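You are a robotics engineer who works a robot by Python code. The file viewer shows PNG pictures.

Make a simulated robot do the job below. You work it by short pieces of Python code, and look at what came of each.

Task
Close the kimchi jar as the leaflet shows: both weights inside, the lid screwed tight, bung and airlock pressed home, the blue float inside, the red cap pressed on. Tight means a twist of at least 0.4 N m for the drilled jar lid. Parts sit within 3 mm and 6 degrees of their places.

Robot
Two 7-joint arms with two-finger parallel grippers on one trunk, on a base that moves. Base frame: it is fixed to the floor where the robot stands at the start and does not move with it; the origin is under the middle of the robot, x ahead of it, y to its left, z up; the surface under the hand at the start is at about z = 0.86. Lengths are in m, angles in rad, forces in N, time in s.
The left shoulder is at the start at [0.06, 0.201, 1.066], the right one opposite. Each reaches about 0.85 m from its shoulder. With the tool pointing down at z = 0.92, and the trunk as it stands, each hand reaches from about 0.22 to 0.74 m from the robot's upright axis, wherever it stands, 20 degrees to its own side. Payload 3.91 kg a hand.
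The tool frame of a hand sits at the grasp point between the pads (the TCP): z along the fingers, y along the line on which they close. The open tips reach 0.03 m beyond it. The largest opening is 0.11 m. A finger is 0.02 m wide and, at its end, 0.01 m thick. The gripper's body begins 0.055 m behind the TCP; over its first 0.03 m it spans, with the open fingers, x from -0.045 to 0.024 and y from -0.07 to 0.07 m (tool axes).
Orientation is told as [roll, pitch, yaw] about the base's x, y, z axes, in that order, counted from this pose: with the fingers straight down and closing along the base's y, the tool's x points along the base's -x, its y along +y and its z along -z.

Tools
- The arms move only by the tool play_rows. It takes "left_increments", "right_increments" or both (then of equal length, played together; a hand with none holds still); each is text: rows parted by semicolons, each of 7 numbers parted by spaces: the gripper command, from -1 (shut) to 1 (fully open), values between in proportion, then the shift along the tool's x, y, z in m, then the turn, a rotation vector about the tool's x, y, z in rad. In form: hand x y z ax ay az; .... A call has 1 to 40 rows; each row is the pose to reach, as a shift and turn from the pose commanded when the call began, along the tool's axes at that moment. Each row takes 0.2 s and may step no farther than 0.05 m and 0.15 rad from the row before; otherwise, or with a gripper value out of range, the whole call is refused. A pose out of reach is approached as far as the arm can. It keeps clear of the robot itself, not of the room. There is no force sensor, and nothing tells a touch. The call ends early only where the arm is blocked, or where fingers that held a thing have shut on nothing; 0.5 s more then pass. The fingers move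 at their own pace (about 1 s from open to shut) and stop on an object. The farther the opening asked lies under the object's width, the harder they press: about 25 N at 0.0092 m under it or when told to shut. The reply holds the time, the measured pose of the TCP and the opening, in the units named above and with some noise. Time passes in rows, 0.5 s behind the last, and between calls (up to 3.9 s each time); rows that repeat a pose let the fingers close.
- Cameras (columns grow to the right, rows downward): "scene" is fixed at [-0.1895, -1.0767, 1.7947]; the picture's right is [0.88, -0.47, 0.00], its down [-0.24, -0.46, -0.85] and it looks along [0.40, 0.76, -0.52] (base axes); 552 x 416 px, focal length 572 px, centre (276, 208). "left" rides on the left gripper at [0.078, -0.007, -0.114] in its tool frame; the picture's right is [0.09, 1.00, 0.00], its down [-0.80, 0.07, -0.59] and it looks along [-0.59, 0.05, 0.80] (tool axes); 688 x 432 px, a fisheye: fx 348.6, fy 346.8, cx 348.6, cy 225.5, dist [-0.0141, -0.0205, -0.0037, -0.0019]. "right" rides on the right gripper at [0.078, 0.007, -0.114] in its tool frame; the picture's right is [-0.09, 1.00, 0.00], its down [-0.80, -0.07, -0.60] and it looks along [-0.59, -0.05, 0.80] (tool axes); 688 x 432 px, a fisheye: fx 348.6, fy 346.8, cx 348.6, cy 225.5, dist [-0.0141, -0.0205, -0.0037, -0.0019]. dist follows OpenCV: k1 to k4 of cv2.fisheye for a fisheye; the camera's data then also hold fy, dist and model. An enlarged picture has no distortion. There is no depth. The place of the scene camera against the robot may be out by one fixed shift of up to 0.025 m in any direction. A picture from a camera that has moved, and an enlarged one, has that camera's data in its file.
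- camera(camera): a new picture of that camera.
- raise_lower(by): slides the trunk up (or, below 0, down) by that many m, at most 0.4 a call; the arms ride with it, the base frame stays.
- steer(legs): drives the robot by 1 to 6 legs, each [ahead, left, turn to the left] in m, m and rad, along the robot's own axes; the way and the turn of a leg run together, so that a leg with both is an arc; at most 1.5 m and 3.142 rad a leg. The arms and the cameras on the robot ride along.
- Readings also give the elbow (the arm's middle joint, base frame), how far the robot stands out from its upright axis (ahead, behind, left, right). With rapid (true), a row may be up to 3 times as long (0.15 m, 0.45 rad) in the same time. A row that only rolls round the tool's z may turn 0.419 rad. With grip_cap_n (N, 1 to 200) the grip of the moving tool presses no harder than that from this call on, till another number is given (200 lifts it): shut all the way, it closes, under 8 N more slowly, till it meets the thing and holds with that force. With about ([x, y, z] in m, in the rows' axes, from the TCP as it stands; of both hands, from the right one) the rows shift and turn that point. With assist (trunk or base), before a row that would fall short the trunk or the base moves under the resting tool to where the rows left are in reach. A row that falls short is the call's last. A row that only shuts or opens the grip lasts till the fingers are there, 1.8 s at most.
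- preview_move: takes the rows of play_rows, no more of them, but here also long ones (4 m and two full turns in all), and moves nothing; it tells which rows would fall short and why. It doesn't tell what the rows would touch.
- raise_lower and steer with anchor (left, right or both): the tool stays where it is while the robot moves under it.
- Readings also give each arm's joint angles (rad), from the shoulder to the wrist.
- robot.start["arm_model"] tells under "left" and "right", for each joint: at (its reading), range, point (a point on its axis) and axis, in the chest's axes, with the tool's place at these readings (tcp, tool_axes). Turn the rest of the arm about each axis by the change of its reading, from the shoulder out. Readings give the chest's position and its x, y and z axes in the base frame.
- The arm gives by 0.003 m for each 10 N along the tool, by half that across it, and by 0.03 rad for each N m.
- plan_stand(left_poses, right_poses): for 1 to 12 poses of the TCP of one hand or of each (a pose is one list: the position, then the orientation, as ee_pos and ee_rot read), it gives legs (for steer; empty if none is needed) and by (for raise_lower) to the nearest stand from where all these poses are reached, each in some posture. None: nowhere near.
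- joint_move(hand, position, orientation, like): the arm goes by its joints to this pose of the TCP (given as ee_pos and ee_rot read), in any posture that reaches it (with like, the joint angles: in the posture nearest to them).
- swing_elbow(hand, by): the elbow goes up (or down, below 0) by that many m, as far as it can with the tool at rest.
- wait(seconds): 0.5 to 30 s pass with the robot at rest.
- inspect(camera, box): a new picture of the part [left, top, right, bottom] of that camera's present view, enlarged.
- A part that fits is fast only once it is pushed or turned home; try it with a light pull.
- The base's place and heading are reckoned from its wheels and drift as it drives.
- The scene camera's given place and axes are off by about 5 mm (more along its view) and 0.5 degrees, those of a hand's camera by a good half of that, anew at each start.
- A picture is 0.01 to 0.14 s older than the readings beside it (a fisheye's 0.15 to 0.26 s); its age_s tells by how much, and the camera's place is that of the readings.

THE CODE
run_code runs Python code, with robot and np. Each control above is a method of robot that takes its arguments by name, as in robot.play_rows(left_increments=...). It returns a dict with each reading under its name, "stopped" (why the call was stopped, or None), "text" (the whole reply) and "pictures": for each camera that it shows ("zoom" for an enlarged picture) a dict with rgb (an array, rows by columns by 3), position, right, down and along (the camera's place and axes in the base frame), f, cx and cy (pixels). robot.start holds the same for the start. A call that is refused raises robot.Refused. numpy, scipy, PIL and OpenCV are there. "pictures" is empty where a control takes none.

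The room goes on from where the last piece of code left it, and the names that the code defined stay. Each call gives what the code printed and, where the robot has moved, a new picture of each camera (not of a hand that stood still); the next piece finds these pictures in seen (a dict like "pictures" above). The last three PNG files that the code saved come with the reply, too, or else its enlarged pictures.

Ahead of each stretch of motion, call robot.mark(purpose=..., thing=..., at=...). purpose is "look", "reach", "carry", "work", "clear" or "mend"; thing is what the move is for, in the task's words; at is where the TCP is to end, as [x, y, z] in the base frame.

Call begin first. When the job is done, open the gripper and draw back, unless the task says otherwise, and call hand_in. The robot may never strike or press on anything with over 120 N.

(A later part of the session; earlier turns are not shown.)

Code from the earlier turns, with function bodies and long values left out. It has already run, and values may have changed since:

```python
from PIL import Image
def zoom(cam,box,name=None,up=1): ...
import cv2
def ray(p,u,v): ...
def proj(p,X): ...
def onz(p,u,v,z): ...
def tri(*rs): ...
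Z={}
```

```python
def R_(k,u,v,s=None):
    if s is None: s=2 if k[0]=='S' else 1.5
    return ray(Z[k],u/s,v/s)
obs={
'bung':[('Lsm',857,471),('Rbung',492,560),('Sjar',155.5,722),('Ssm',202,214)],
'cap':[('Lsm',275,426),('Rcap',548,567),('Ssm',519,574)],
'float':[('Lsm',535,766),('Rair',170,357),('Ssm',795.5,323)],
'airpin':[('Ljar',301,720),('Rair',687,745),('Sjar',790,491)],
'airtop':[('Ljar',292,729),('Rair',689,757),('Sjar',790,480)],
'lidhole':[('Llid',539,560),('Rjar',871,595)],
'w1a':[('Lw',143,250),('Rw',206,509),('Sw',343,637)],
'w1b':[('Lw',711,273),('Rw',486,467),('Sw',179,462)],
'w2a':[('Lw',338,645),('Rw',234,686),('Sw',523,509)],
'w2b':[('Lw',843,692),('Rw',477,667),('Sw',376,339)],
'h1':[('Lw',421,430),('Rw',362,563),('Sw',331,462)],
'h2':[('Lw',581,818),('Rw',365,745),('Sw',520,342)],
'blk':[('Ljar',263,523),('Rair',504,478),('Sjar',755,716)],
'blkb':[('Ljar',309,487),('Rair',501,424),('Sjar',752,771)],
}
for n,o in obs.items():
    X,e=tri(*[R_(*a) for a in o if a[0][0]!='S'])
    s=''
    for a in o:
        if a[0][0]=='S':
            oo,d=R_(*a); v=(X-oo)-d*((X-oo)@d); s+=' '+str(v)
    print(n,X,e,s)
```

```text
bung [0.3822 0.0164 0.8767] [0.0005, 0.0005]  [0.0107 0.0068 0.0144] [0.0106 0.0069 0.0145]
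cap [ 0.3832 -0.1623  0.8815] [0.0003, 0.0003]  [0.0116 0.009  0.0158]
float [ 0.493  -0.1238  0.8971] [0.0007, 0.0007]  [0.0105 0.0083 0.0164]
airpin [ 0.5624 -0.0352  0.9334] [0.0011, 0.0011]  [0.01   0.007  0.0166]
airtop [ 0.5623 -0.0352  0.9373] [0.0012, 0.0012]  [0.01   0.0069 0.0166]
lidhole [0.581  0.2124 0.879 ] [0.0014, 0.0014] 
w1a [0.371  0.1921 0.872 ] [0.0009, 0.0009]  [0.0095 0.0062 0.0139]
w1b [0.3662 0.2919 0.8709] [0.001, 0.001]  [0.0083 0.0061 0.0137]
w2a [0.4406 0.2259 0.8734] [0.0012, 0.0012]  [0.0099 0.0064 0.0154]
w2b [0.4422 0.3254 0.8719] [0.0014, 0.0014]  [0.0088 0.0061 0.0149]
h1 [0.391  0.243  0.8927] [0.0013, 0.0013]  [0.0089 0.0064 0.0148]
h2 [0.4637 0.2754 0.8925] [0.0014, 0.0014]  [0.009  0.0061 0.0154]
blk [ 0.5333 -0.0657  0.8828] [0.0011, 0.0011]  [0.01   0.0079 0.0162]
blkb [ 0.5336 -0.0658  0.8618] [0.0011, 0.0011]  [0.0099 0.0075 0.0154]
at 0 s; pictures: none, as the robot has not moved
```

```python
from scipy.optimize import least_squares
from scipy import ndimage as ndi
def circ(P):
    P=np.array(P)[:,:2]
    A=np.c_[2*P,np.ones(len(P))];s=np.linalg.lstsq(A,(P**2).sum(1),rcond=None)[0]
    r=np.sqrt(s[2]+s[0]**2+s[1]**2)
    res=least_squares(lambda q:np.linalg.norm(P-q[:2],axis=1)-q[2],[s[0],s[1],r],loss='soft_l1',f_scale=2e-4)
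    return res.x,np.std(res.fun)
p=Z['Llid'];im=p['rgb'].astype(int)
m=(im[...,2]>195)&(im[...,0]>240)&(im[...,1]>240)
lab,n=ndi.label(m);m=lab==lab[300,300]
cs,h=cv2.findContours(m.astype(np.uint8),cv2.RETR_CCOMP,cv2.CHAIN_APPROX_NONE)
for c in cs:
    if len(c)>50: print(len(c),circ([onz(p,u+.5,v+.5,0.879) for u,v in c[:,0]]))
def cpts(k,pts,z,s=None,off=None):
    if s is None: s=2 if k[0]=='S' else 1.5
    p=dict(Z[k])
    if k[0]=='S': p['position']=p['position']+np.array([0.010,0.007,0.0155])
    return circ([onz(p,u/s,v/s,z) for u,v in pts])
print('bung',cpts('Rbung',[(505,423),(621,540),(478,693),(365,578),(585,455),(400,665),(580,640),(405,475)],0.8767))
print('bunghole',cpts('Rbung',[(497,507),(542,553),(487,612),(443,567)],0.8767))
print('cap',cpts('Rcap',[(520,350),(748,595),(580,765),(350,525),(420,385),(680,420),(690,722),(420,685)],0.8815))
print('float',cpts('Rair',[(170,310),(224,358),(172,403),(116,355)],0.897))
print('air',cpts('Rair',[(690,681),(787,752),(688,832),(590,760)],0.9373),cpts('Rair',[(690,695),(771,753),(688,821),(607,760)],0.9373))
for z in [0.96,0.97,0.98]:
    print(z,'kim S',cpts('Sjar',[(320,277),(492,368),(664,277),(492,184),(370,339),(615,339)],z),cpts('Rjar',[(263,650),(300,555),(398,470),(300,742),(440,797),(548,778)],z),cpts('Ljar',[(387,620),(420,538),(520,509),(630,522),(440,738)],z))
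```

```text
989 (array([0.5823, 0.2121, 0.0607]), np.float64(0.0021837736192685756))
150 (array([0.5831, 0.2122, 0.0099]), np.float64(0.0001130842555608362))
bung (array([0.3818, 0.0163, 0.0136]), np.float64(0.00012341813381705081))
bunghole (array([0.3816, 0.0164, 0.0053]), np.float64(1.2961277973724202e-05))
cap (array([ 0.3825, -0.1618,  0.021 ]), np.float64(0.0002098785024733618))
float (array([ 0.4923, -0.1238,  0.0096]), np.float64(0.00010614400084341099))
air (array([ 0.561 , -0.0354,  0.0178]), np.float64(0.0001272291958479961)) (array([ 0.5612, -0.0353,  0.0148]), np.float64(8.8271611387798e-05))
0.96 kim S (array([0.5226, 0.0696, 0.0514]), np.float64(0.0006069053908247814)) (array([0.5214, 0.0702, 0.0517]), np.float64(0.0002591920818803013)) (array([0.5241, 0.0695, 0.052 ]), np.float64(0.0004955703919627819))
0.97 kim S (array([0.5143, 0.0562, 0.0508]), np.float64(0.0005995148078153893)) (array([0.514, 0.066, 0.05 ]), np.float64(0.00025048319245578023)) (array([0.516 , 0.0761, 0.0503]), np.float64(0.00047864231267469244))
0.98 kim S (array([0.5061, 0.0428, 0.0502]), np.float64(0.0005921242074152953)) (array([0.5065, 0.0619, 0.0483]), np.float64(0.00024178206708283214)) (array([0.5078, 0.0827, 0.0487]), np.float64(0.00046172999728965865))
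at 0 s; pictures: none, as the robot has not moved
```

```python
for i in range(3):
    r=robot.camera(camera='left'); print(r.keys(), r['text']); p=r['pictures']['left']; print(p['position'],p['along'])
Z['Srim']=zoom('scene',[280,185,340,230],'a.png',2)
Z['Sbot']=zoom('scene',[280,222,360,280],'b.png',2)
Z['Sgr']=zoom('scene',[245,115,335,225],'c.png',2)
print([Z[k]['f'] for k in ['Srim','Sbot','Sgr']])
```

```text
dict_keys(['stopped', 'text', 'taken', 'pictures']) taken
[0.2672 0.2773 1.2752] [ 0.5918  0.0539 -0.8043]
dict_keys(['stopped', 'text', 'taken', 'pictures']) taken
[0.2672 0.2773 1.2752] [ 0.5918  0.0539 -0.8043]
dict_keys(['stopped', 'text', 'taken', 'pictures']) taken
[0.2672 0.2773 1.2752] [ 0.5918  0.0539 -0.8043]
[5257.6, 3943.2, 2161.2]
at 0 s; pictures: a.png, b.png, c.png
```

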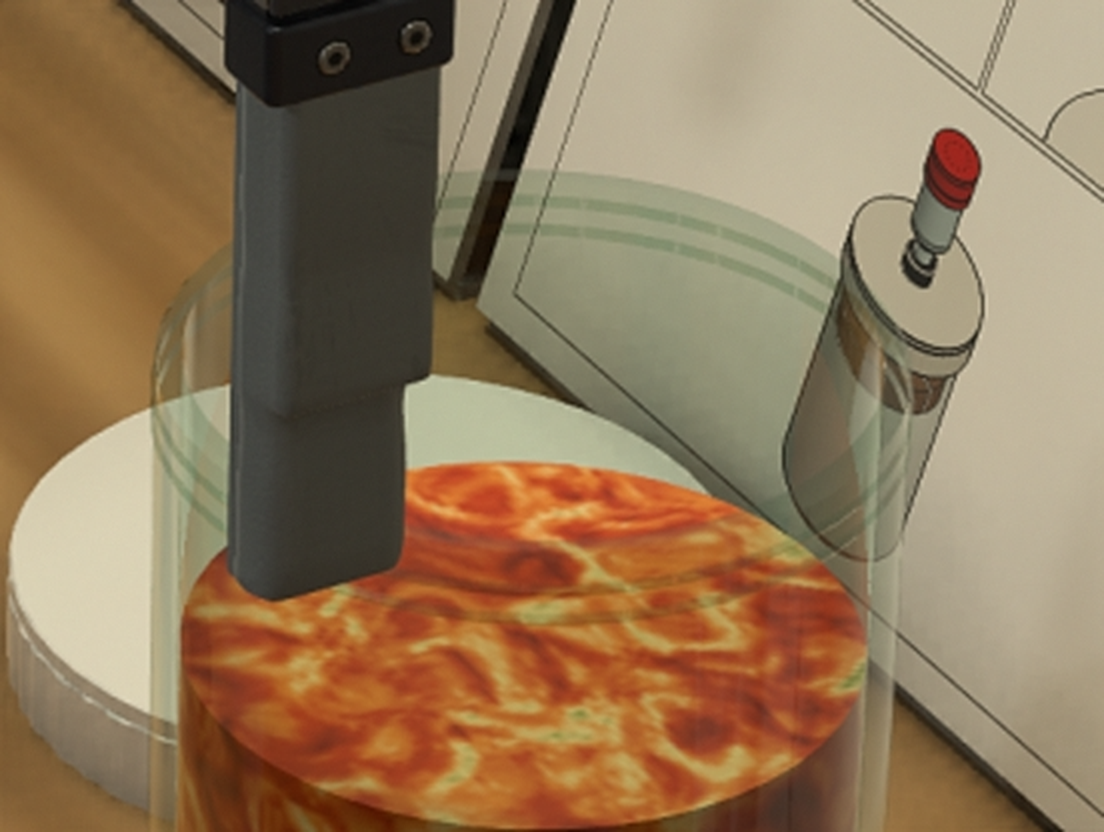

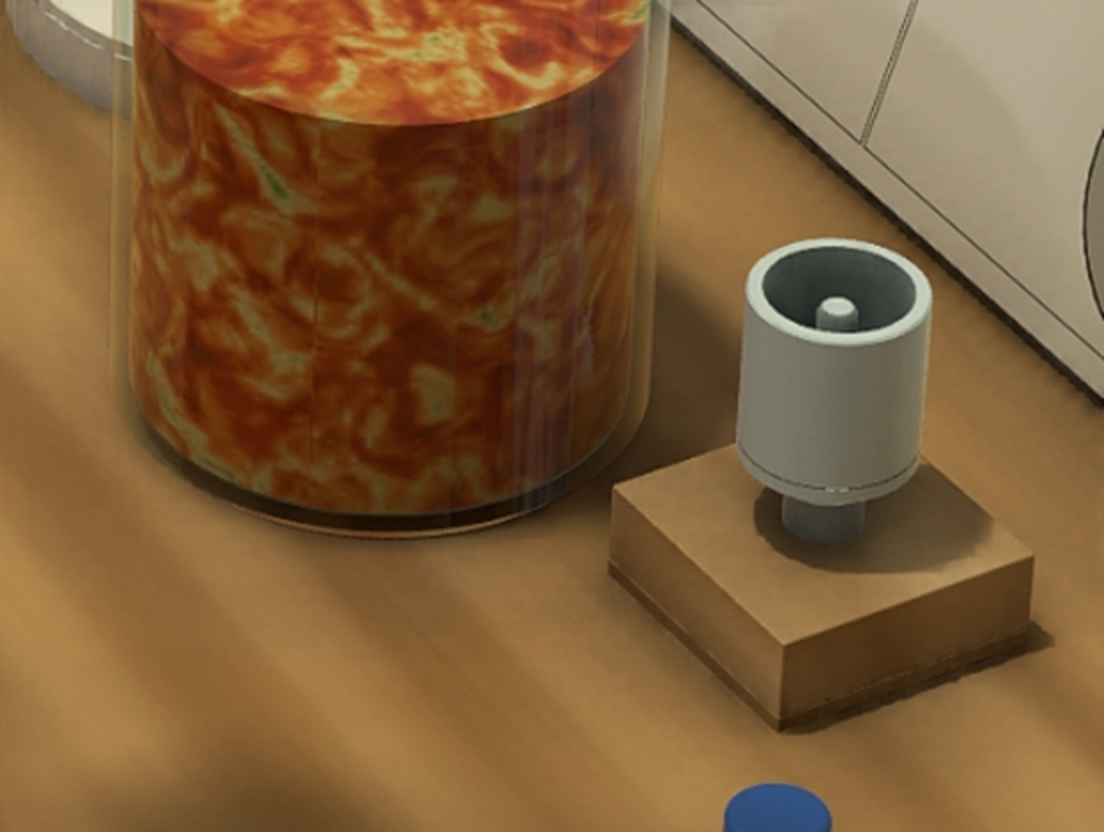

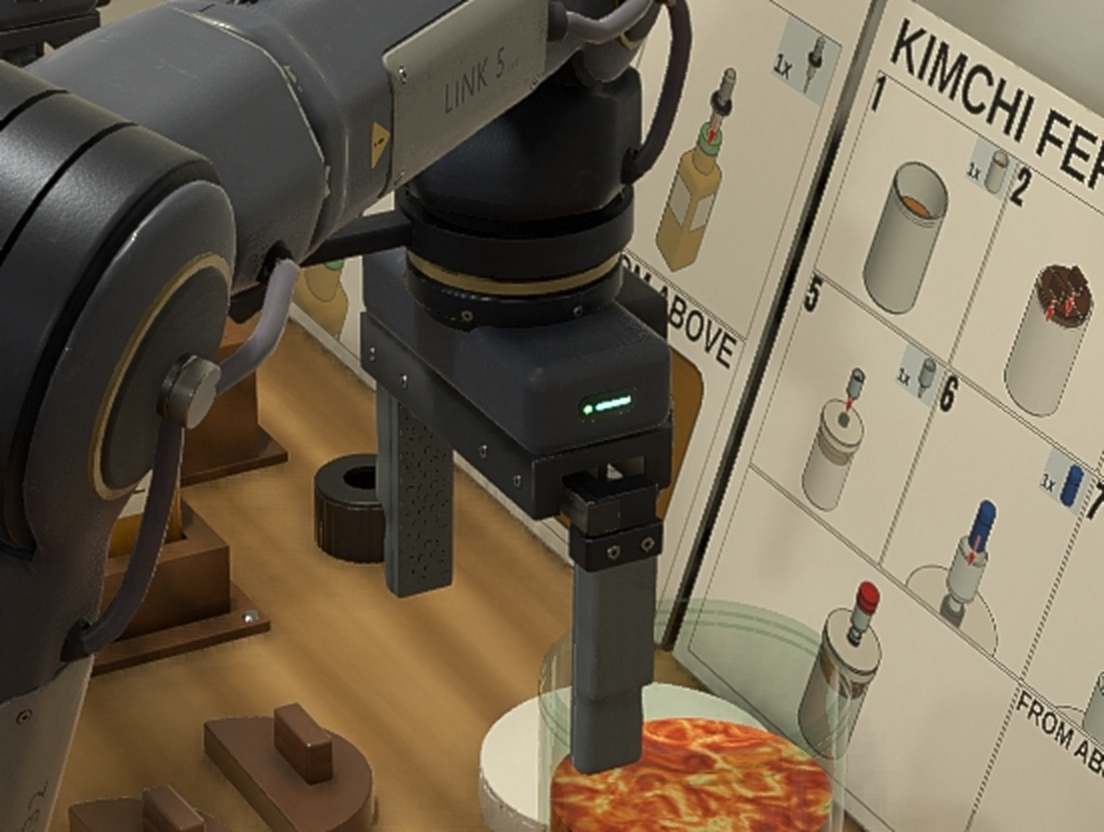

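```python
Z['Lf1']=zoom('left',[180,135,260,215]);Z['Lf2']=zoom('left',[435,150,515,230])
Z['Rf1']=zoom('right',[185,155,265,235]);Z['Rf2']=zoom('right',[435,135,515,215])
Image.fromarray(np.hstack([Z['Lf1']['rgb'],Z['Lf2']['rgb']])).save('a.png')
Image.fromarray(np.hstack([Z['Rf1']['rgb'],Z['Rf2']['rgb']])).save('b.png')
Z['Sf']=zoom('scene',[260,175,312,225],'c.png',2)
```

```text
at 0 s; pictures: a.png, b.png, c.png
```

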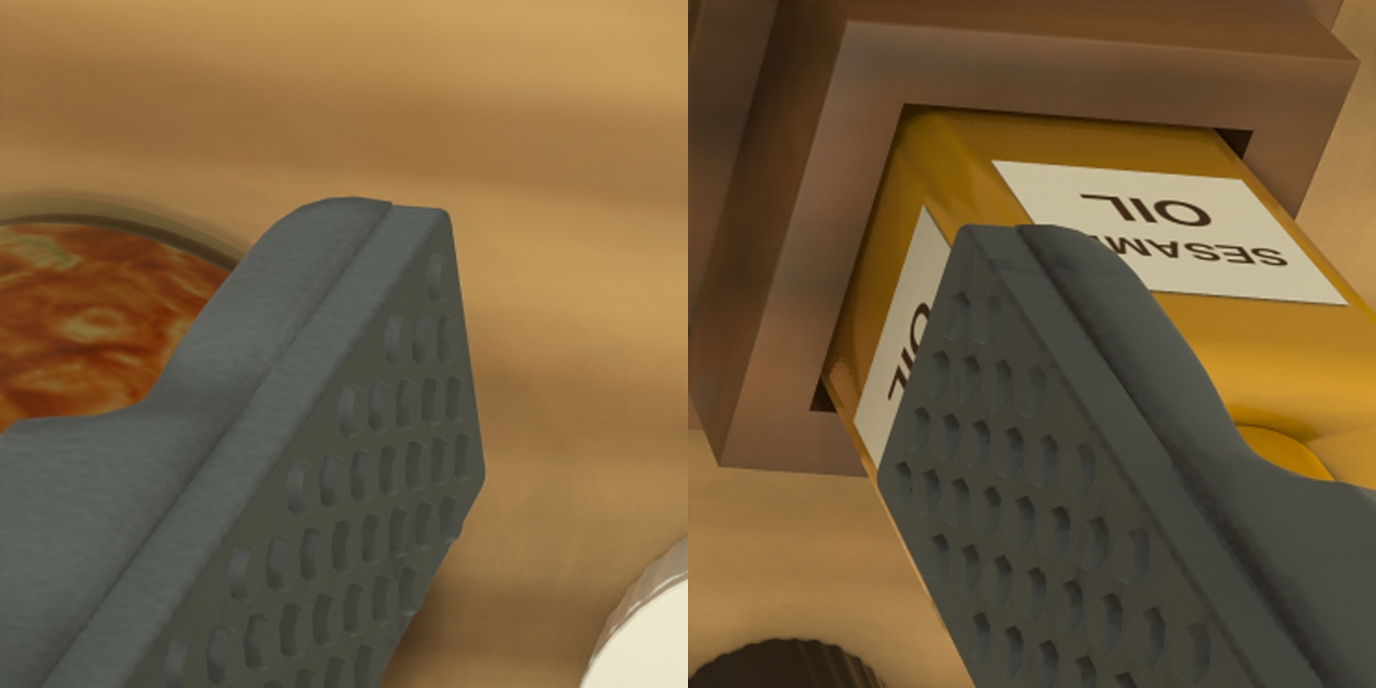

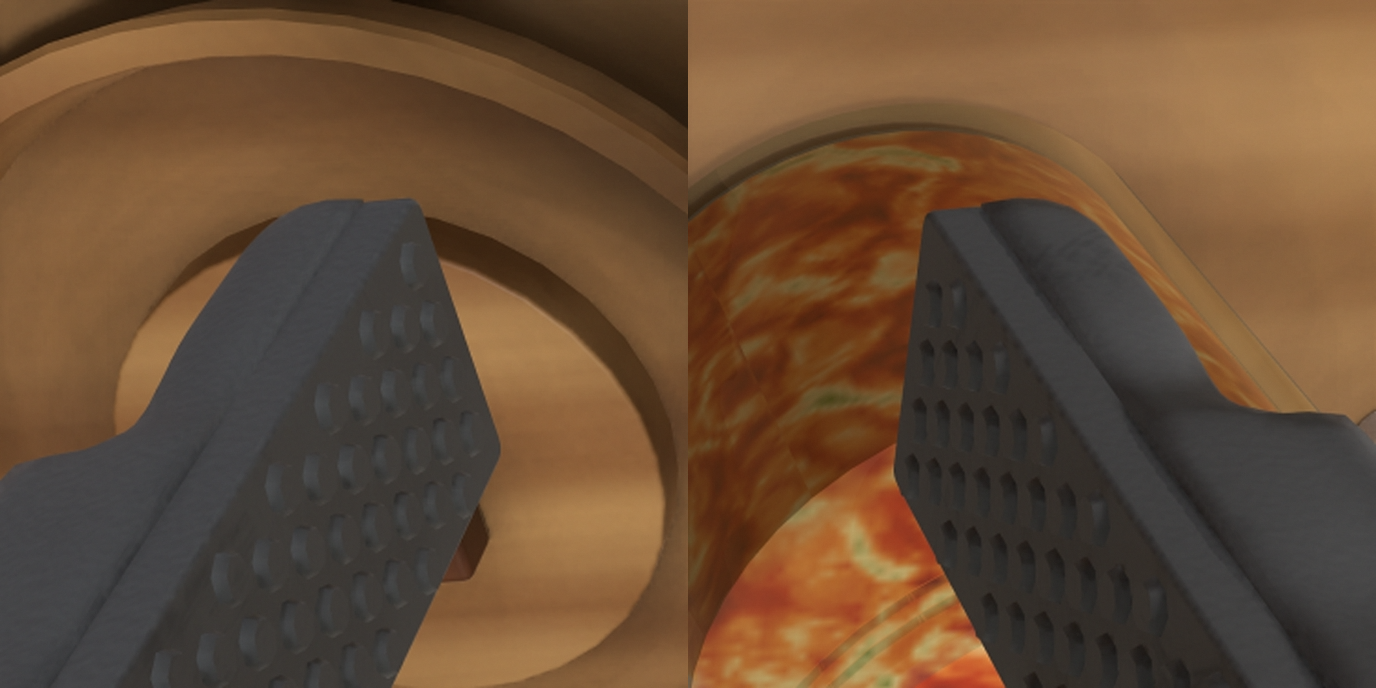

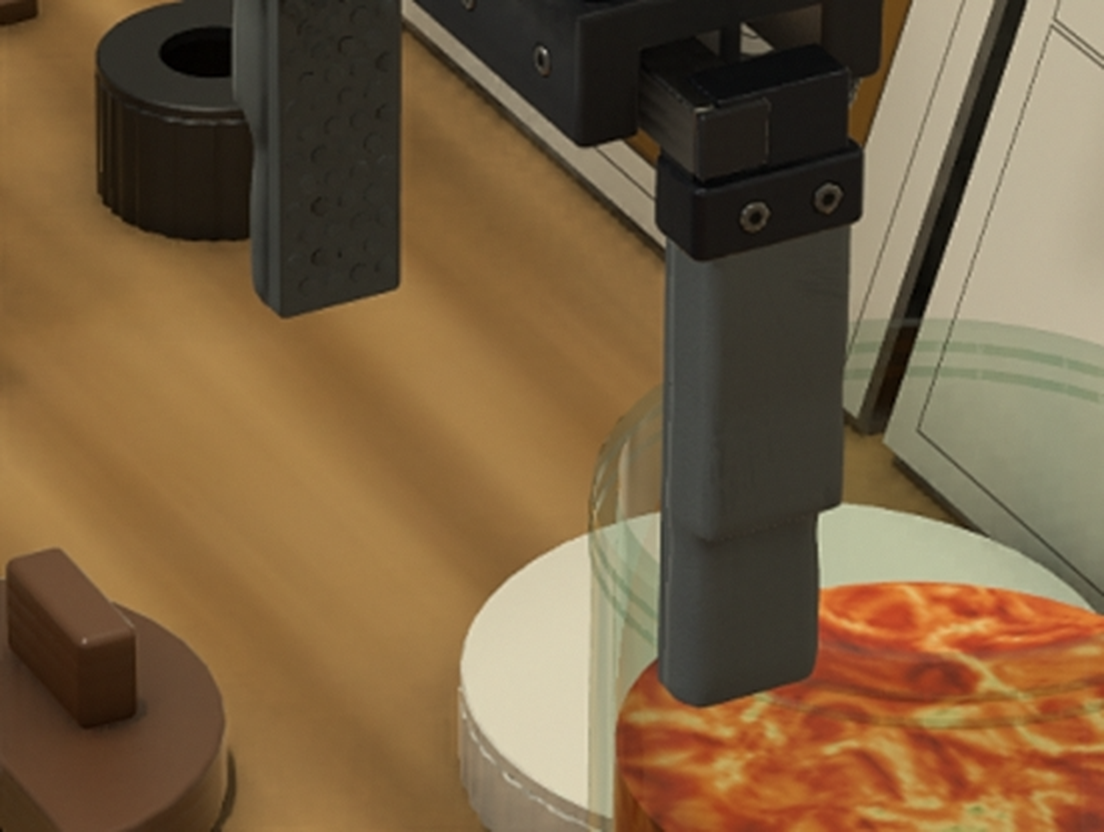

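```python
from scipy.spatial.transform import Rotation as Ro
R0=np.diag([-1.,1,-1])
def rpy2R(r): return Ro.from_euler('xyz',r).as_matrix()@R0
def R2rpy(R): return Ro.from_matrix(R@R0).as_euler('xyz')
def ortho(M):
    U,_,V=np.linalg.svd(M);return U@V
def camR(p): return ortho(np.stack([p['right'],p['down'],p['along']],1))
def ex(v): return Ro.from_rotvec(v).as_matrix()
def lg(R): return Ro.from_matrix(R).as_rotvec()
MN={'left':(np.array([0.078,-0.007,-0.114]),ortho(np.array([[0.088,0.9961,0],[-0.8017,0.0705,-0.5945],[-0.5918,0.053,0.8044]]).T)),
    'right':(np.array([0.078,0.007,-0.114]),ortho(np.array([[-0.088,0.9961,0],[-0.8017,-0.0705,-0.5945],[-0.5918,-0.053,0.8044]]).T))}
AM=robot.start['arm_model']
def fk(h,q):
    m=AM[h];p=np.array(m['tcp']);R=np.array(m['tool_axes']).T
    for i in range(6,-1,-1):
        a=np.array(m['axis'][i]);a/=np.linalg.norm(a);Q=ex(a*(q[i]-m['at'][i]));c=np.array(m['point'][i])
        p=c+Q@(p-c);R=Q@R
    return p,ortho(R)
def toolfromcam(h,p):
    R=camR(p)@MN[h][1].T; return np.array(p['position'])-R@MN[h][0],R
def poses(r,h,pic=None):
    out=[(np.array(r[h+'_ee_pos']),rpy2R(r[h+'_ee_rot']))]
    p,R=fk(h,r[h+'_joint angles']);C=ortho(np.array(r['chest axes']).T)
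    out.append((np.array(r['chest position'])+C@p,C@R))
    if pic is not None: out.append(toolfromcam(h,pic))
    return out
for h in ['left','right']:
    for p,R in poses(robot.start,h,robot.start['pictures'][h]): print(h,p,R2rpy(R))
def avg(L): return np.mean([p for p,R in L],0),ortho(np.mean([R for p,R in L],0))
# views: name -> (camera, tool pos, tool R)
V={'L0':('left',)+avg(poses(robot.start,'left',robot.start['pictures']['left'])),'R0':('right',)+avg(poses(robot.start,'right',robot.start['pictures']['right']))}
for k in Z: Z[k]['view']={'L':'L0','R':'R0','S':'S'}[k[0]]; Z[k]['s']=2 if k[0]=='S' else 1.5
for k in ['Lf1','Lf2','Rf1','Rf2']: Z[k]['s']=1
S0=robot.start['pictures']['scene']
# finger-corner observations: (pic,u,v,view of the hand,(sx,sy,halfopen))
FO=[('Lf1',449,209,'L0',(1,-1,.055)),('Lf1',486,479,'L0',(-1,-1,.055)),('Lf2',960-688,224,'L0',(1,1,.055)),('Lf2',875-688,481,'L0',(-1,1,.055)),
    ('Rf1',417,198,'R0',(1,-1,.055)),('Rf1',502,452,'R0',(-1,-1,.055)),('Rf2',926-688,211,'R0',(1,1,.055)),('Rf2',893-688,477,'R0',(-1,1,.055)),
    ('Sf',283,319,'R0',(1,1,.055)),('Sf',400,288,'R0',(-1,1,.055))]
CO=[]  # circle observations: (pic,[(u,v)..],centre key,z key,r key)
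PAR={}; PRI={}
def dirc(k,u,v):
    p=Z[k];s=p['s'];d=np.stack([(np.asarray(u)/s-p['cx'])/p['f'],(np.asarray(v)/s-p['cy'])/p['f'],np.ones_like(np.asarray(u,float))],-1)
    return d/np.linalg.norm(d,axis=-1,keepdims=True)
def vpose(P,v):
    h,p,R=V[v];d=P.get('v_'+v,np.zeros(6));return p+d[:3],ex(d[3:])@R
def cpose(P,v):
    if v=='S':
        d=P['c_scene'];return S0['position']+d[:3],ex(d[3:])@camR(S0)
    h=V[v][0];p,R=vpose(P,v);d=P['c_'+h]
    return p+R@(MN[h][0]+d[:3]),R@ex(d[3:])@MN[h][1]
def setup():
    for c,s in [('scene',[.02]*3+[.009]*3),('left',[.002]*3+[.004]*3),('right',[.002]*3+[.004]*3)]:
        PAR.setdefault('c_'+c,np.zeros(6));PRI['c_'+c]=(np.zeros(6),np.array(s))
    for v in V:
        PAR.setdefault('v_'+v,np.zeros(6));PRI.setdefault('v_'+v,(np.zeros(6),np.array([.0006]*3+[.001]*3)))
    PAR.setdefault('fing',np.array([0.0105,0.03,0.]));PRI['fing']=(np.array([0.0105,0.03,0.]),np.array([.002,.002,.0003]))
    for n,o in obs.items():
        if n not in PAR:
            rs=[]
            for k,u,v in o:
                c,R=cpose(PAR,Z[k]['view']);rs.append((c,R@dirc(k,u,v)))
            PAR[n]=tri(*rs)[0]
def resid(P,rep=False):
    out=[];C={v:cpose(P,v) for v in list(V)+['S']}
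    def pr(k,u,v,X,sig):
        c,R=C[Z[k]['view']];d=dirc(k,u,v);w=R.T@(X-c);return np.cross(d,w)/sig
    for n,(m,s) in PRI.items(): out.append((P[n]-m)/s)
    for n,o in obs.items():
        for k,u,v in o:
            e=pr(k,u,v,P[n],3e-4);out.append(e)
            if rep and np.linalg.norm(e)>1.7: print(n,k,round(np.linalg.norm(e)*.3,2),'mm')
    for k,u,v,vw,(sx,sy,ho) in FO:
        p,R=vpose(P,vw);e=pr(k,u,v,p+R@np.array([sx*P['fing'][0],sy*(ho+P['fing'][2]),P['fing'][1]]),1.5e-4 if k[0]!='S' else 3e-4);out.append(e)
        if rep and np.linalg.norm(e)>1.7: print('f',k,np.linalg.norm(e))
    for k,pts,ck,zk,rk in CO:
        c,R=C[Z[k]['view']];pts=np.array(pts,float);d=dirc(k,pts[:,0],pts[:,1])@R.T
        X=c+d*((P[zk][0]-c[2])/d[:,2])[:,None];w=X[:,:2]-P[ck][:2];rr=np.linalg.norm(w,axis=1);n=w/rr[:,None]
        g=np.sqrt(1+((d[:,:2]*n).sum(1)/d[:,2])**2)
        e=(rr-P[rk][0])/g/3e-4*min(1,np.sqrt(6/len(pts)));out.append(e)
        if rep and np.abs((rr-P[rk][0])/g).max()>6e-4: print('c',k,ck,zk,np.round(((rr-P[rk][0])/g)[::max(1,len(pts)//10)]*1e3,1))
    return np.concatenate(out)
def solve(show=()):
    setup();ks=list(PAR);ix=np.cumsum([0]+[len(PAR[k]) for k in ks])
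    un=lambda x:{k:x[ix[i]:ix[i+1]] for i,k in enumerate(ks)}
    r=least_squares(lambda x:resid(un(x)),np.concatenate([PAR[k] for k in ks]),loss='soft_l1',f_scale=2,x_scale=1e-3,max_nfev=12)
    PAR.update(un(r.x));resid(PAR,True)
    sd=un(np.sqrt(np.diag(np.linalg.pinv(r.jac.T@r.jac))))
    for k in (show or ks): print(k,PAR[k],'+-',np.round(sd[k]*1e3,1))
def par(**kw):
    for k,v in kw.items(): PAR[k]=np.atleast_1d(np.array(v,float))
par(jar=[.5228,.0698],zk=.96,rk=.0517,zrim=1.005,rjar=.0565)
CO+=[('Sjar',[(320,277),(492,368),(664,277),(492,184)],'jar','zk','rk'),('Srim',[(182,635),(867,645),(520,461),(530,829),(700,488),(230,546)],'jar','zk','rk'),
('Rjar',[(263,650),(300,555),(398,470),(300,742),(440,797),(548,778)],'jar','zk','rk'),('Ljar',[(387,620),(420,538),(520,509),(630,522),(440,738)],'jar','zk','rk'),
('Srim',[(440,172),(530,168),(650,178),(760,211),(835,254),(232,241),(180,290),(152,365),(912,375)],'jar','zrim','rjar')]
solve()
```

```text
left [0.3452 0.2828 1.1596] [0.    0.002 0.   ]
left [0.3444 0.2834 1.1617] [ 0.0001 -0.      0.0012]
left [0.3452 0.2845 1.1612] [ 0.002   0.     -0.0006]
right [ 0.3719 -0.0663  1.1537] [-0.002  0.004  0.   ]
right [ 0.3709 -0.0643  1.155 ] [ 0.     -0.0025  0.0014]
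right [ 0.3708 -0.0649  1.1528] [-0.0002  0.0015 -0.0005]
lidhole Llid 0.53 mm
lidhole Rjar 1.89 mm
blkb Sjar 0.69 mm
f Lf2 1.9427843321836655
f Lf2 2.492083628415955
f Rf1 5.697601830339484
f Rf1 6.006144356335462
c Ljar jar zk [-0.1  1.2 -0.1  0.1 -0.1]
c Srim jar zrim [ 0.   0.1  0.4  0.2 -0.2 -0.4 -0.4  0.9 -0.3]
jar [0.5232 0.0688] +- [1.1 0.8]
zk [0.9512] +- [2.6]
rk [0.0519] +- [0.2]
zrim [1.0009] +- [2.6]
rjar [0.0563] +- [0.4]
c_scene [ 0.0029 -0.0017  0.0083  0.0007 -0.0041  0.0004] +- [3.7 4.5 4.6 2.4 2.6 1.7]
c_left [-0.0012 -0.0004  0.007  -0.0025  0.0015  0.0026] +- [0.5 0.5 2.1 2.4 2.7 1.5]
c_right [ 0.0017  0.0001  0.0034 -0.0017 -0.0011  0.0054] +- [0.6 0.5 2.  2.1 2.6 1.6]
v_L0 [-0.0009  0.0006 -0.0005  0.0005  0.0004 -0.0003] +- [0.7 0.7 0.7 1.  1.  0.9]
v_R0 [-0.0003 -0.0009 -0.0039 -0.0001 -0.0003 -0.0008] +- [0.6 0.8 1.3 1.  1.  1. ]
fing [0.0097 0.0335 0.0002] +- [0.1 2.1 0.3]
bung [0.3816 0.0158 0.8677] +- [0.9 0.9 2.8]
cap [ 0.3824 -0.1651  0.8701] +- [1.  1.2 2.9]
float [ 0.4933 -0.1264  0.8864] +- [1.1 1.2 2.8]
airpin [ 0.5629 -0.0371  0.9239] +- [1.2 1.  2.8]
airtop [ 0.5627 -0.037   0.9278] +- [1.2 1.  2.7]
lidhole [0.5833 0.2108 0.8684] +- [2.1 1.1 3.6]
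w1a [0.3708 0.192  0.8644] +- [1.  0.8 2.8]
w1b [0.3665 0.2917 0.8639] +- [1.  1.  2.9]
w2a [0.4408 0.2257 0.8649] +- [1.1 0.9 2.9]
w2b [0.4427 0.3252 0.8643] +- [1.2 1.2 3. ]
h1 [0.3912 0.2429 0.8847] +- [1.  0.9 2.8]
h2 [0.4641 0.2751 0.8846] +- [1.1 1.  2.9]
blk [ 0.534  -0.0678  0.8725] +- [1.2 1.1 2.9]
blkb [ 0.5341 -0.0678  0.8518] +- [1.3 1.1 2.9]
at 0 s; pictures: none, as the robot has not moved
```

```python
for h,vw in [('left','L0'),('right','R0')]:
    F=[f for f in FO if f[3]==vw and f[0][0]!='S']
    D=[MN[h][1]@dirc(f[0],f[1],f[2]) for f in F]
    for d,f in zip(D,F): print(h,f[4],MN[h][0]+d*(0.03-MN[h][0][2])/d[2])
for k in ['Lf1','Lf2','Rf1','Rf2','Rjar','Rw','Llid','Ljar']: print(k,Z[k]['f'],Z[k]['cx'],Z[k]['cy'],Z[k].get('fy'))
# same point in different zooms
print(dirc('Rjar',871,595),dirc('Rw',113,969))
print(dirc('Rjar',420,315),dirc('Rf2',926-688,211))
print(dirc('Llid',151,13),dirc('Ljar',974,325),dirc('Lf1',449,209))
print(dirc('Rjar',30,722),dirc('Rair',687,745))
```

```text
left (1, -1, 0.055) [ 0.0087 -0.0563  0.03  ]
left (-1, -1, 0.055) [-0.0111 -0.0562  0.03  ]
left (1, 1, 0.055) [0.0092 0.0574 0.03  ]
left (-1, 1, 0.055) [-0.0106  0.0575  0.03  ]
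right (1, -1, 0.055) [ 0.0079 -0.0561  0.03  ]
right (-1, -1, 0.055) [-0.0116 -0.0561  0.03  ]
right (1, 1, 0.055) [0.0086 0.0552 0.03  ]
right (-1, 1, 0.055) [-0.0109  0.0552  0.03  ]
Lf1 2428.9 1319.5 737.2 None
Lf2 2487.8 -630.4 626.7 None
Rf1 2516.2 1303.9 588.4 None
Rf2 2444.3 -619.3 738.7 None
Rjar 1077.7 -97.9 441.8 None
Rw 614.3 -311.3 672.6 None
Llid 1500.9 638.3 334.5 None
Ljar 1063.5 1031.4 448.1 None
[ 0.5325 -0.0354  0.8457] [ 0.5323 -0.0366  0.8458]
[ 0.3243 -0.1989  0.9248] [ 0.3243 -0.1996  0.9246]
[-0.3304 -0.2002  0.9224] [-0.3312 -0.2006  0.922 ] [-0.3305 -0.2006  0.9222]
[0.1087 0.0364 0.9934] [0.1082 0.0364 0.9935]
at 0 s; pictures: none, as the robot has not moved
```

```python
def solve(show=(),it=12):
    setup();ks=list(PAR);ix=np.cumsum([0]+[len(PAR[k]) for k in ks])
    un=lambda x:{k:x[ix[i]:ix[i+1]] for i,k in enumerate(ks)}
    x=np.concatenate([PAR[k] for k in ks])
    for i in range(it):
        r0=resid(un(x));J=np.zeros((len(r0),len(x)))
        for j in range(len(x)):
            y=x.copy();y[j]+=1e-6;J[:,j]=(resid(un(y))-r0)/1e-6
        dx=np.zeros(len(x))
        for _ in range(6):
            w=(1+((r0+J@dx)/2.5)**2)**-.25 if _ else np.ones(len(r0))
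            dx=-np.linalg.lstsq(J*w[:,None],r0*w,rcond=1e-9)[0]
        x=x+dx
        if np.abs(dx).max()<5e-5: break
    PAR.update(un(x));resid(PAR,True);print('it',i,'chi',np.sum(resid(PAR)**2),len(r0)-len(x))
    sd=un(np.sqrt(np.diag(np.linalg.pinv(J.T@J))))
    for k in (show or ks): print(k,PAR[k],'+-',np.round(sd[k]*1e3,1))
solve()
```

```text
c Ljar jar zk [-0.1  1.3  0.   0.3 -0.2]
it 2 chi 69.42380565058966 138
jar [0.5213 0.0692] +- [0.9 0.6]
zk [0.9604] +- [1.6]
rk [0.0514] +- [0.2]
zrim [1.0098] +- [1.5]
rjar [0.0559] +- [0.3]
c_scene [0.0126 0.0091 0.0144 0.0006 0.0019 0.0005] +- [3.3 3.5 3.8 2.2 2.3 1.6]
c_left [-0.0016 -0.      0.0024  0.0004  0.0027  0.0038] +- [0.5 0.4 1.2 1.9 2.4 1.3]
c_right [ 0.0003  0.0006 -0.0007 -0.0015  0.0039  0.0055] +- [0.5 0.4 1.2 1.9 2.3 1.3]
v_L0 [-0.0002 -0.0001  0.0003 -0.0002  0.0002  0.0002] +- [0.5 0.6 0.5 1.  1.  0.9]
v_R0 [ 0.0002  0.0001 -0.0003  0.0001  0.0002 -0.0004] +- [0.5 0.6 0.5 1.  1.  0.9]
fing [0.0096 0.0286 0.0002] +- [0.1 1.2 0.2]
bung [0.3806 0.0168 0.8784] +- [0.8 0.7 1.7]
cap [ 0.3815 -0.1626  0.8809] +- [0.9 0.9 1.7]
float [ 0.4913 -0.1243  0.8966] +- [1.  0.9 1.7]
airpin [ 0.5605 -0.0358  0.9334] +- [1.  0.8 1.7]
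airtop [ 0.5603 -0.0357  0.9373] +- [1.  0.7 1.6]
lidhole [0.5788 0.2105 0.8804] +- [1.2 0.8 1.9]
w1a [0.3699 0.1913 0.8754] +- [0.8 0.7 1.7]
w1b [0.3655 0.2896 0.8754] +- [0.9 0.8 1.9]
w2a [0.439  0.2245 0.8757] +- [0.9 0.7 1.8]
w2b [0.4407 0.3225 0.8756] +- [1.  0.9 2. ]
h1 [0.39   0.2416 0.8956] +- [0.8 0.7 1.8]
h2 [0.4621 0.2733 0.8952] +- [1.  0.8 1.8]
blk [ 0.5316 -0.0663  0.8827] +- [1.1 0.8 1.7]
blkb [ 0.5316 -0.0662  0.8623] +- [1.1 0.8 1.8]
at 0 s; pictures: none, as the robot has not moved
```

```python
def cray(k,u,v):
    c,R=cpose(PAR,Z[k]['view']);return c,R@dirc(k,u,v)
def cz(k,u,v,z):
    c,d=cray(k,u,v);return c+d*(z-c[2])/d[2]
def cproj(k,X):
    c,R=cpose(PAR,Z[k]['view']);w=(np.atleast_2d(X)-c)@R;p=Z[k]
    return np.stack([p['cx']+p['f']*w[:,0]/w[:,2],p['cy']+p['f']*w[:,1]/w[:,2]],1)*p['s']
def ccirc(k,pts,z): return circ([cz(k,u,v,z) for u,v in pts])
def zat(k,u,v,xy):
    c,d=cray(k,u,v);t=((np.array(xy[:2])-c[:2])@d[:2])/(d[:2]@d[:2]);return c+t*d
zt=.8755
print('w1 arc',ccirc('Lw',[(142,258),(160,322),(187,380),(235,443),(305,495),(375,523),(440,531),(520,521),(610,475),(660,420),(695,350),(712,280)],zt))
print('w2 arc',ccirc('Lw',[(337,652),(350,715),(385,780),(440,835),(520,874),(595,885),(680,873),(760,832),(815,770),(843,697)],zt))
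for n,pts in [('h1',[(321,398),(523,402),(519,462),(325,456)]),('h2',[(496,788),(669,801),(665,850),(494,835)])]:
    P=np.array([cz('Lw',u,v,.8945) for u,v in pts]);print(n,P,P.mean(0))
for n,pts in [('e1',[(170,251),(680,271)]),('e2',[(360,646),(820,689)])]:
    P=np.array([cz('Lw',u,v,zt) for u,v in pts]);d=P[1]-P[0];print(n,P,np.arctan2(-d[0],d[1]))
print(zat('Sw',344,682,PAR['w1a']),zat('Sw',527,552,PAR['w2a']))
print('lid',ccirc('Llid',[(259,520),(290,425),(380,347),(520,323),(650,352),(760,432),(815,560),(785,665),(690,738),(560,763),(420,735),(310,650)],.8804))
print('lidbot',[ccirc('Llid',[(318,365),(370,315),(440,285),(520,275),(600,284),(700,325),(775,390),(815,470)],z) for z in [.8615]])
print('hole',ccirc('Llid',[(496,556),(535,527),(581,563),(543,594)],.8804))
```

```text
w1 arc (array([0.3661, 0.2403, 0.0495]), np.float64(0.00013110520672180074))
w2 arc (array([0.4383, 0.2735, 0.0495]), np.float64(0.0001168974577284855))
h1 [[0.3867 0.2243 0.8945]
 [0.3844 0.2588 0.8945]
 [0.3948 0.2586 0.8945]
 [0.3966 0.2249 0.8945]] [0.3906 0.2416 0.8945]
h2 [[0.4576 0.2567 0.8945]
 [0.4576 0.2899 0.8945]
 [0.4681 0.29   0.8945]
 [0.4677 0.2566 0.8945]] [0.4628 0.2733 0.8945]
e1 [[0.3697 0.196  0.8755]
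 [0.3655 0.2843 0.8755]] 0.04727062088193108
e2 [[0.4392 0.2285 0.8755]
 [0.4405 0.318  0.8755]] -0.014622701983242078
[0.3695 0.1914 0.8613] [0.4394 0.2243 0.8614]
lid (array([0.5783, 0.2106, 0.0608]), np.float64(0.00037899282664326765))
lidbot [(array([0.5778, 0.2109, 0.0606]), np.float64(0.0001443909178043775))]
hole (array([0.5789, 0.2104, 0.0093]), np.float64(1.1119990429632625e-05))
at 0 s; pictures: none, as the robot has not moved
```

```python
def tray(k,u,v):
    h=V[Z[k]['view']][0];d=PAR['c_'+h];return MN[h][0]+d[:3],ex(d[3:])@MN[h][1]@dirc(k,u,v)
for u,v in [(974,325),(935,320),(870,327),(782,445),(690,465),(640,520),(585,595),(400,795)]:
    c,d=tray('Ljar',u,v);print((u,v),c+d*(0.0096-c[0])/d[0])
# motion helpers
CMD={'left':vpose(PAR,'L0'),'right':vpose(PAR,'R0')}
CMD={h:(p,R0.copy()) for h,(p,R) in CMD.items()}
GR={'left':0.11,'right':0.11}
print(CMD)
g2c=lambda w:float(np.clip(2*w/0.11-1,-1,1))
def yawR(y,pitch=0): return Ro.from_euler('z',y).as_matrix()@Ro.from_euler('y',pitch).as_matrix()@R0
from scipy.interpolate import PchipInterpolator
def path(h,wps,v=0.04,w=0.13,n=None,ease=True):
    """smooth path through waypoints (pos,R,opening); returns list of (pos,R,opening)"""
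    W=[(CMD[h][0],CMD[h][1],GR[h])]+[(np.array(p,float),R,g) for p,R,g in wps]
    rv=[lg(W[i][1].T@W[i+1][1]) for i in range(len(W)-1)]
    L=[max(np.linalg.norm(W[i+1][0]-W[i][0])/v,np.linalg.norm(rv[i])/w,1e-3) for i in range(len(W)-1)]
    T=np.r_[0,np.cumsum(L)];f=PchipInterpolator(T,np.array([x[0] for x in W]))
    N=n or max(1,int(np.ceil(T[-1]))+(1 if ease else 0))
    while True:
        wt=np.ones(N)
        if ease and N>=3: wt[0]=wt[-1]=.5
        s=np.cumsum(wt)/wt.sum()*T[-1];out=[]
        for t in s:
            i=min(np.searchsorted(T,t-1e-9)-1,len(L)-1);a=(t-T[i])/L[i]
            out.append((f(min(t,T[-1])),W[i][1]@ex(rv[i]*a),W[i][2]+a*(W[i+1][2]-W[i][2])))
        A=[W[0]]+out
        if all(np.linalg.norm(A[i+1][0]-A[i][0])<.0495 and np.linalg.norm(lg(A[i][1].T@A[i+1][1]))<.148 for i in range(N)): return out
        N+=1
def rows(h,P):
    p0,Rr=CMD[h];out=[];prev=np.zeros(3)
    for p,R,g in P:
        r=lg(Rr.T@R);a=np.linalg.norm(r)
        if a>1e-6: r=min([r*(1+2*np.pi*k/a) for k in (-1,0,1)],key=lambda q:np.linalg.norm(q-prev))
        prev=r
        out.append(' '.join('%.5f'%x for x in [g2c(g),*(Rr.T@(p-p0)),*r]))
    return '; '.join(out)
LOG=[]
def play(left=None,right=None,**kw):
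    global LAST
    PP={h:list(P) for h,P in [('left',left),('right',right)] if P}
    n=max(len(P) for P in PP.values())
    for h in PP: PP[h]+=[PP[h][-1]]*(n-len(PP[h]))
    r=robot.play_rows(**{h+'_increments':rows(h,P) for h,P in PP.items()},**kw);LAST=r
    for h,P in PP.items(): CMD[h]=(np.array(P[-1][0],float),P[-1][1]);GR[h]=P[-1][2]
    LOG.append((r,dict(CMD)))
    print('rows',n,'t',r['clock'],'stopped',r['stopped'])
    if r['stopped']: print(r['text'])
    for h in PP:
        print(' ',h,'cmd',CMD[h][0],R2rpy(CMD[h][1]),'open',r[h+'_gripper_width'],'q',r[h+'_joint angles'])
        for p,R in poses(r,h,r['pictures'].get(h)): print('     err mm',np.round((p-CMD[h][0])*1e3,1),'mrad',np.round(lg(R@CMD[h][1].T)*1e3,1))
    return r
def prev(left=None,right=None):
    r=robot.preview_move(**{h+'_increments':rows(h,P) for h,P in [('left',left),('right',right)] if P});print(r['text']);return r
H=np.pi/2
for s in [1,-1]:
  prev(left=[(np.array([.4628,.2733,.96]),yawR(s*H),.04),(np.array([.4628,.2733,.91]),yawR(s*H),.04),(np.array([.4628,.2733,1.08]),yawR(s*H),.04),(np.array([.546,.069,1.08]),yawR(s*H),.04),(np.array([.546,.069,1.01]),yawR(s*H),.04),(np.array([.546,.069,1.08]),yawR(s*H),.04),(np.array([.39,.24,.91]),yawR(s*H),.04),(np.array([.43,.2,1.08]),yawR(0),.04),(np.array([.497,.069,1.08]),yawR(-s*H),.04),(np.array([.497,.069,1.01]),yawR(-s*H),.04)])
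```

```text
(974, 325) [ 0.0096 -0.0554  0.0286]
(935, 320) [ 0.0096 -0.0591  0.029 ]
(870, 327) [ 0.0096 -0.0643  0.0264]
(782, 445) [ 0.0096 -0.0636  0.0036]
(690, 465) [ 0.0096 -0.0692 -0.0005]
(640, 520) [ 0.0096 -0.0692 -0.009 ]
(585, 595) [ 0.0096 -0.0685 -0.019 ]
(400, 795) [ 0.0096 -0.069  -0.0403]
{'left': (array([0.3447, 0.2834, 1.1611]), array([[-1.,  0.,  0.],
       [ 0.,  1.,  0.],
       [ 0.,  0., -1.]])), 'right': (array([ 0.3715, -0.0651,  1.1536]), array([[-1.,  0.,  0.],
       [ 0.,  1.,  0.],
       [ 0.,  0., -1.]]))}
every row is in reach
every row is in reach
at 0 s; pictures: scene
```

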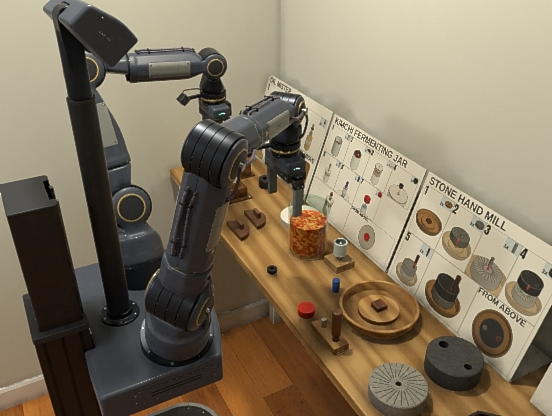

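```python
print('leaflet foot',cz('Llid',0,712,.8615),cz('Llid',900,762,.8615),cz('Rair',292,880,.8615))
Z['Sl']=zoom('scene',[310,105,430,275]);Z['Sl'].update(view='S',s=1)
y0=cz('Llid',900,762,.8615)[1];y1=cz('Rair',292,880,.8615)[1]
for (u,v),y in [((190,21),y0),((415,160),y1)]:
    c,d=cray('Sl',u,v);print('leaflet top',c+d*(y-c[1])/d[1])
hd=np.radians(35);RH=yawR(hd,-np.radians(70));dH=np.array([np.cos(hd),np.sin(hd),0])
J=np.r_[PAR['jar'],0]
pH=J-0.043*dH+[0,0,.965];pH0=J-0.105*dH+[0,0,.985]
PR=path('right',[(np.array([.40,-.025,1.05]),yawR(hd*.7,-np.radians(50)),.11),(pH0,RH,.11)])
print(len(PR));r=prev(right=PR+[(pH,RH,.11)]);print(r.keys())
print(robot.plan_stand(right_poses=[list(pH)+list(R2rpy(RH)),list(pH0)+list(R2rpy(RH))])['text'])
```

```text
leaflet foot [0.6515 0.0756 0.8615] [0.6496 0.2948 0.8615] [ 0.6495 -0.1244  0.8615]
leaflet top [0.7414 0.2948 1.1499]
leaflet top [ 0.7424 -0.1244  1.1486]
12
every row is in reach
dict_keys(['stopped', 'text', 'every row is in reach', 'pictures'])
legs: []
by: 0.0
at 0 s; pictures: scene, 037_zoom.png
```

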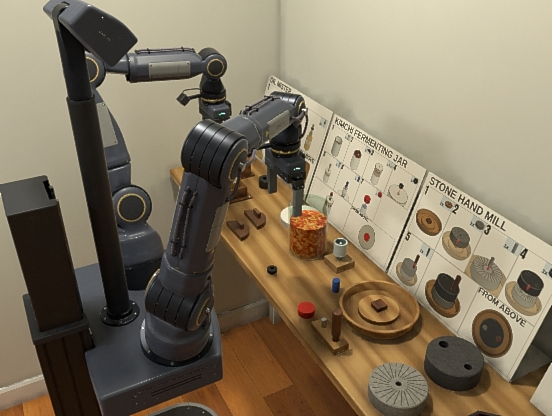

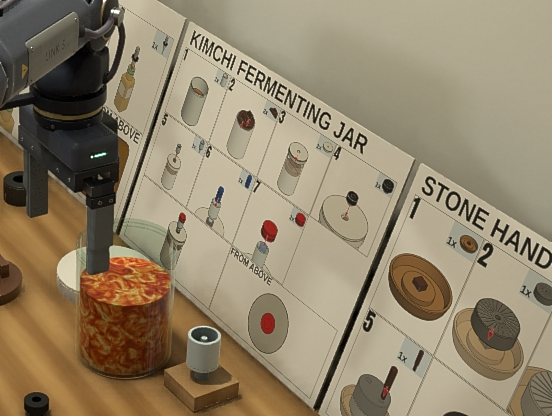

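```python
w1=np.array([.3906,.2416]);yw1=H+.047
robot.mark(purpose='reach',thing='first weight',at=[w1[0],w1[1],0.908])
PL=path('left',[(np.r_[w1,1.0],yawR(yw1-.12),.045),(np.r_[w1,.945],yawR(yw1),.036)])
PR=path('right',[(np.array([.40,-.025,1.05]),yawR(hd*.7,-np.radians(50)),.11),(pH0,RH,.11)],n=len(PL))
r=play(left=PL,right=PR)
```

```text
rows 14 t 4.1 stopped None
  left cmd [0.3906 0.2416 0.945 ] [0.     0.     1.6178] open 0.0362 q [0.021, 0.339, -0.002, 2.035, -0.485, 0.82, 1.941]
     err mm [ 0.  -1.3  1.4] mrad [-2.1  1.9  1.2]
     err mm [-1.5 -1.5 -0.3] mrad [-0.7 -0.1  2.4]
  right cmd [0.4353 0.009  0.985 ] [ 0.     -1.2217  0.6109] open 0.1099 q [0.552, 1.15, 1.107, 2.405, -2.857, 1.066, 1.7]
     err mm [-1.3 -1.6  1.4] mrad [ 5.5 -1.4 -2.5]
     err mm [-3.5 -2.7  0.1] mrad [ 5.4 -0.9 -0.8]
at 4 s; pictures: scene, right, left
```

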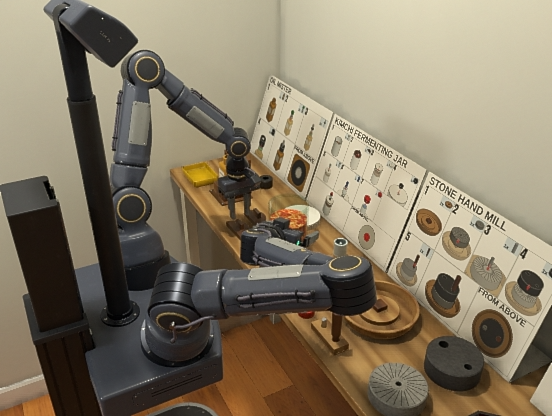

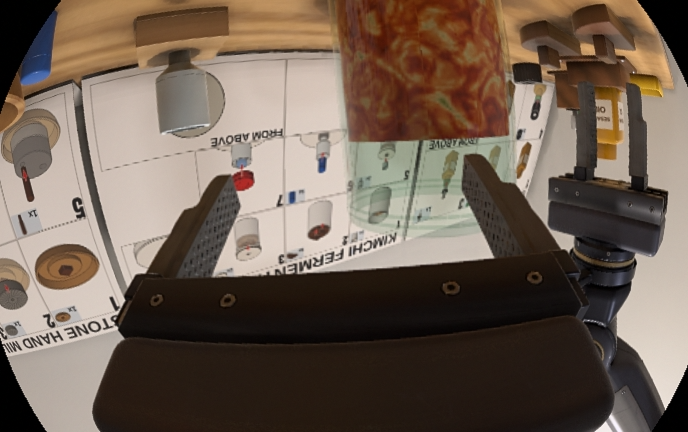

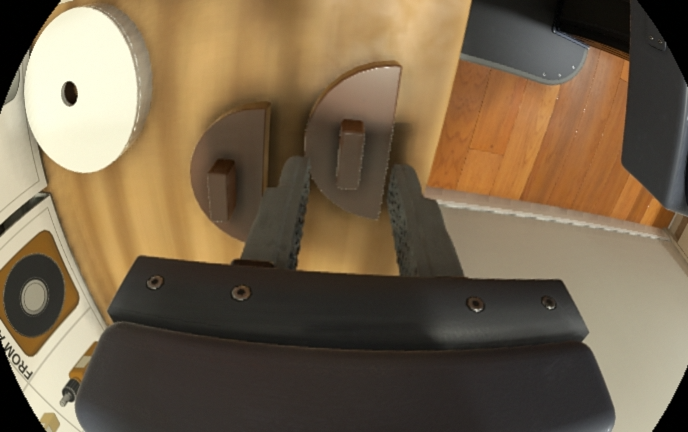

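```python
print(r['text'])
for h in ['left','right']:
    p,R=toolfromcam(h,seen[h]);print(h,p,R2rpy(R),np.round((p-CMD[h][0])*1e3,1),np.round(lg(R@CMD[h][1].T)*1e3,1))
print(proj(seen['right'],[[*PAR['jar'],.96],PAR['airtop']]))
def zz(k,cam,box,view,name=None,s=None):
    s=s or (2 if cam=='scene' else 1.5)
    Z[k]=zoom(cam,box,name,s);Z[k].update(view=view,s=s);return Z[k]
zz('t','scene',[200,170,440,370],'S','a.png');
```

```text
clock: 4.1
left_ee_pos: [0.3906, 0.2403, 0.9464]
left_ee_rot: [0.002, 0.002, 1.619]
left_gripper_width: 0.0362
left_joint angles: [0.021, 0.339, -0.002, 2.035, -0.485, 0.82, 1.941]
left_elbow: [0.1709, 0.311, 1.3636]
right_ee_pos: [0.434, 0.0074, 0.9864]
right_ee_rot: [0.011, -1.226, 0.598]
right_gripper_width: 0.1099
right_joint angles: [0.552, 1.15, 1.107, 2.405, -2.857, 1.066, 1.7]
right_elbow: [0.3203, -0.4041, 1.1391]
left joints allow a turn about the tool's z of: [5.411, -2.443]
right joints allow a turn about the tool's z of: [2.269, -4.712]
trunk travel left (down, up): [-0.51, 0.08]
robot x, y, heading: [0.0002, 0.0031, 0.001]
stands out: [0.497, 0.287, 0.379, 0.474]
chest position: [0.0011, 0.0, 1.0635]
chest axes: [[1.0, -0.0002, -0.0015], [0.0002, 1.0, 0.0002], [0.0015, -0.0002, 1.0]]
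left [0.3919 0.2416 0.9449] [-0.0004  0.0001  1.6195] [ 1.3 -0.  -0.1] [-0.1 -0.4  1.7]
right [0.4341 0.0066 0.9859] [ 0.0143 -1.2258  0.5961] [-1.2 -2.4  0.9] [ 6.3 -0.6 -1.3]
[[351.9431 137.6349]
 [185.1776 126.5756]]
at 4 s; pictures: a.png
```

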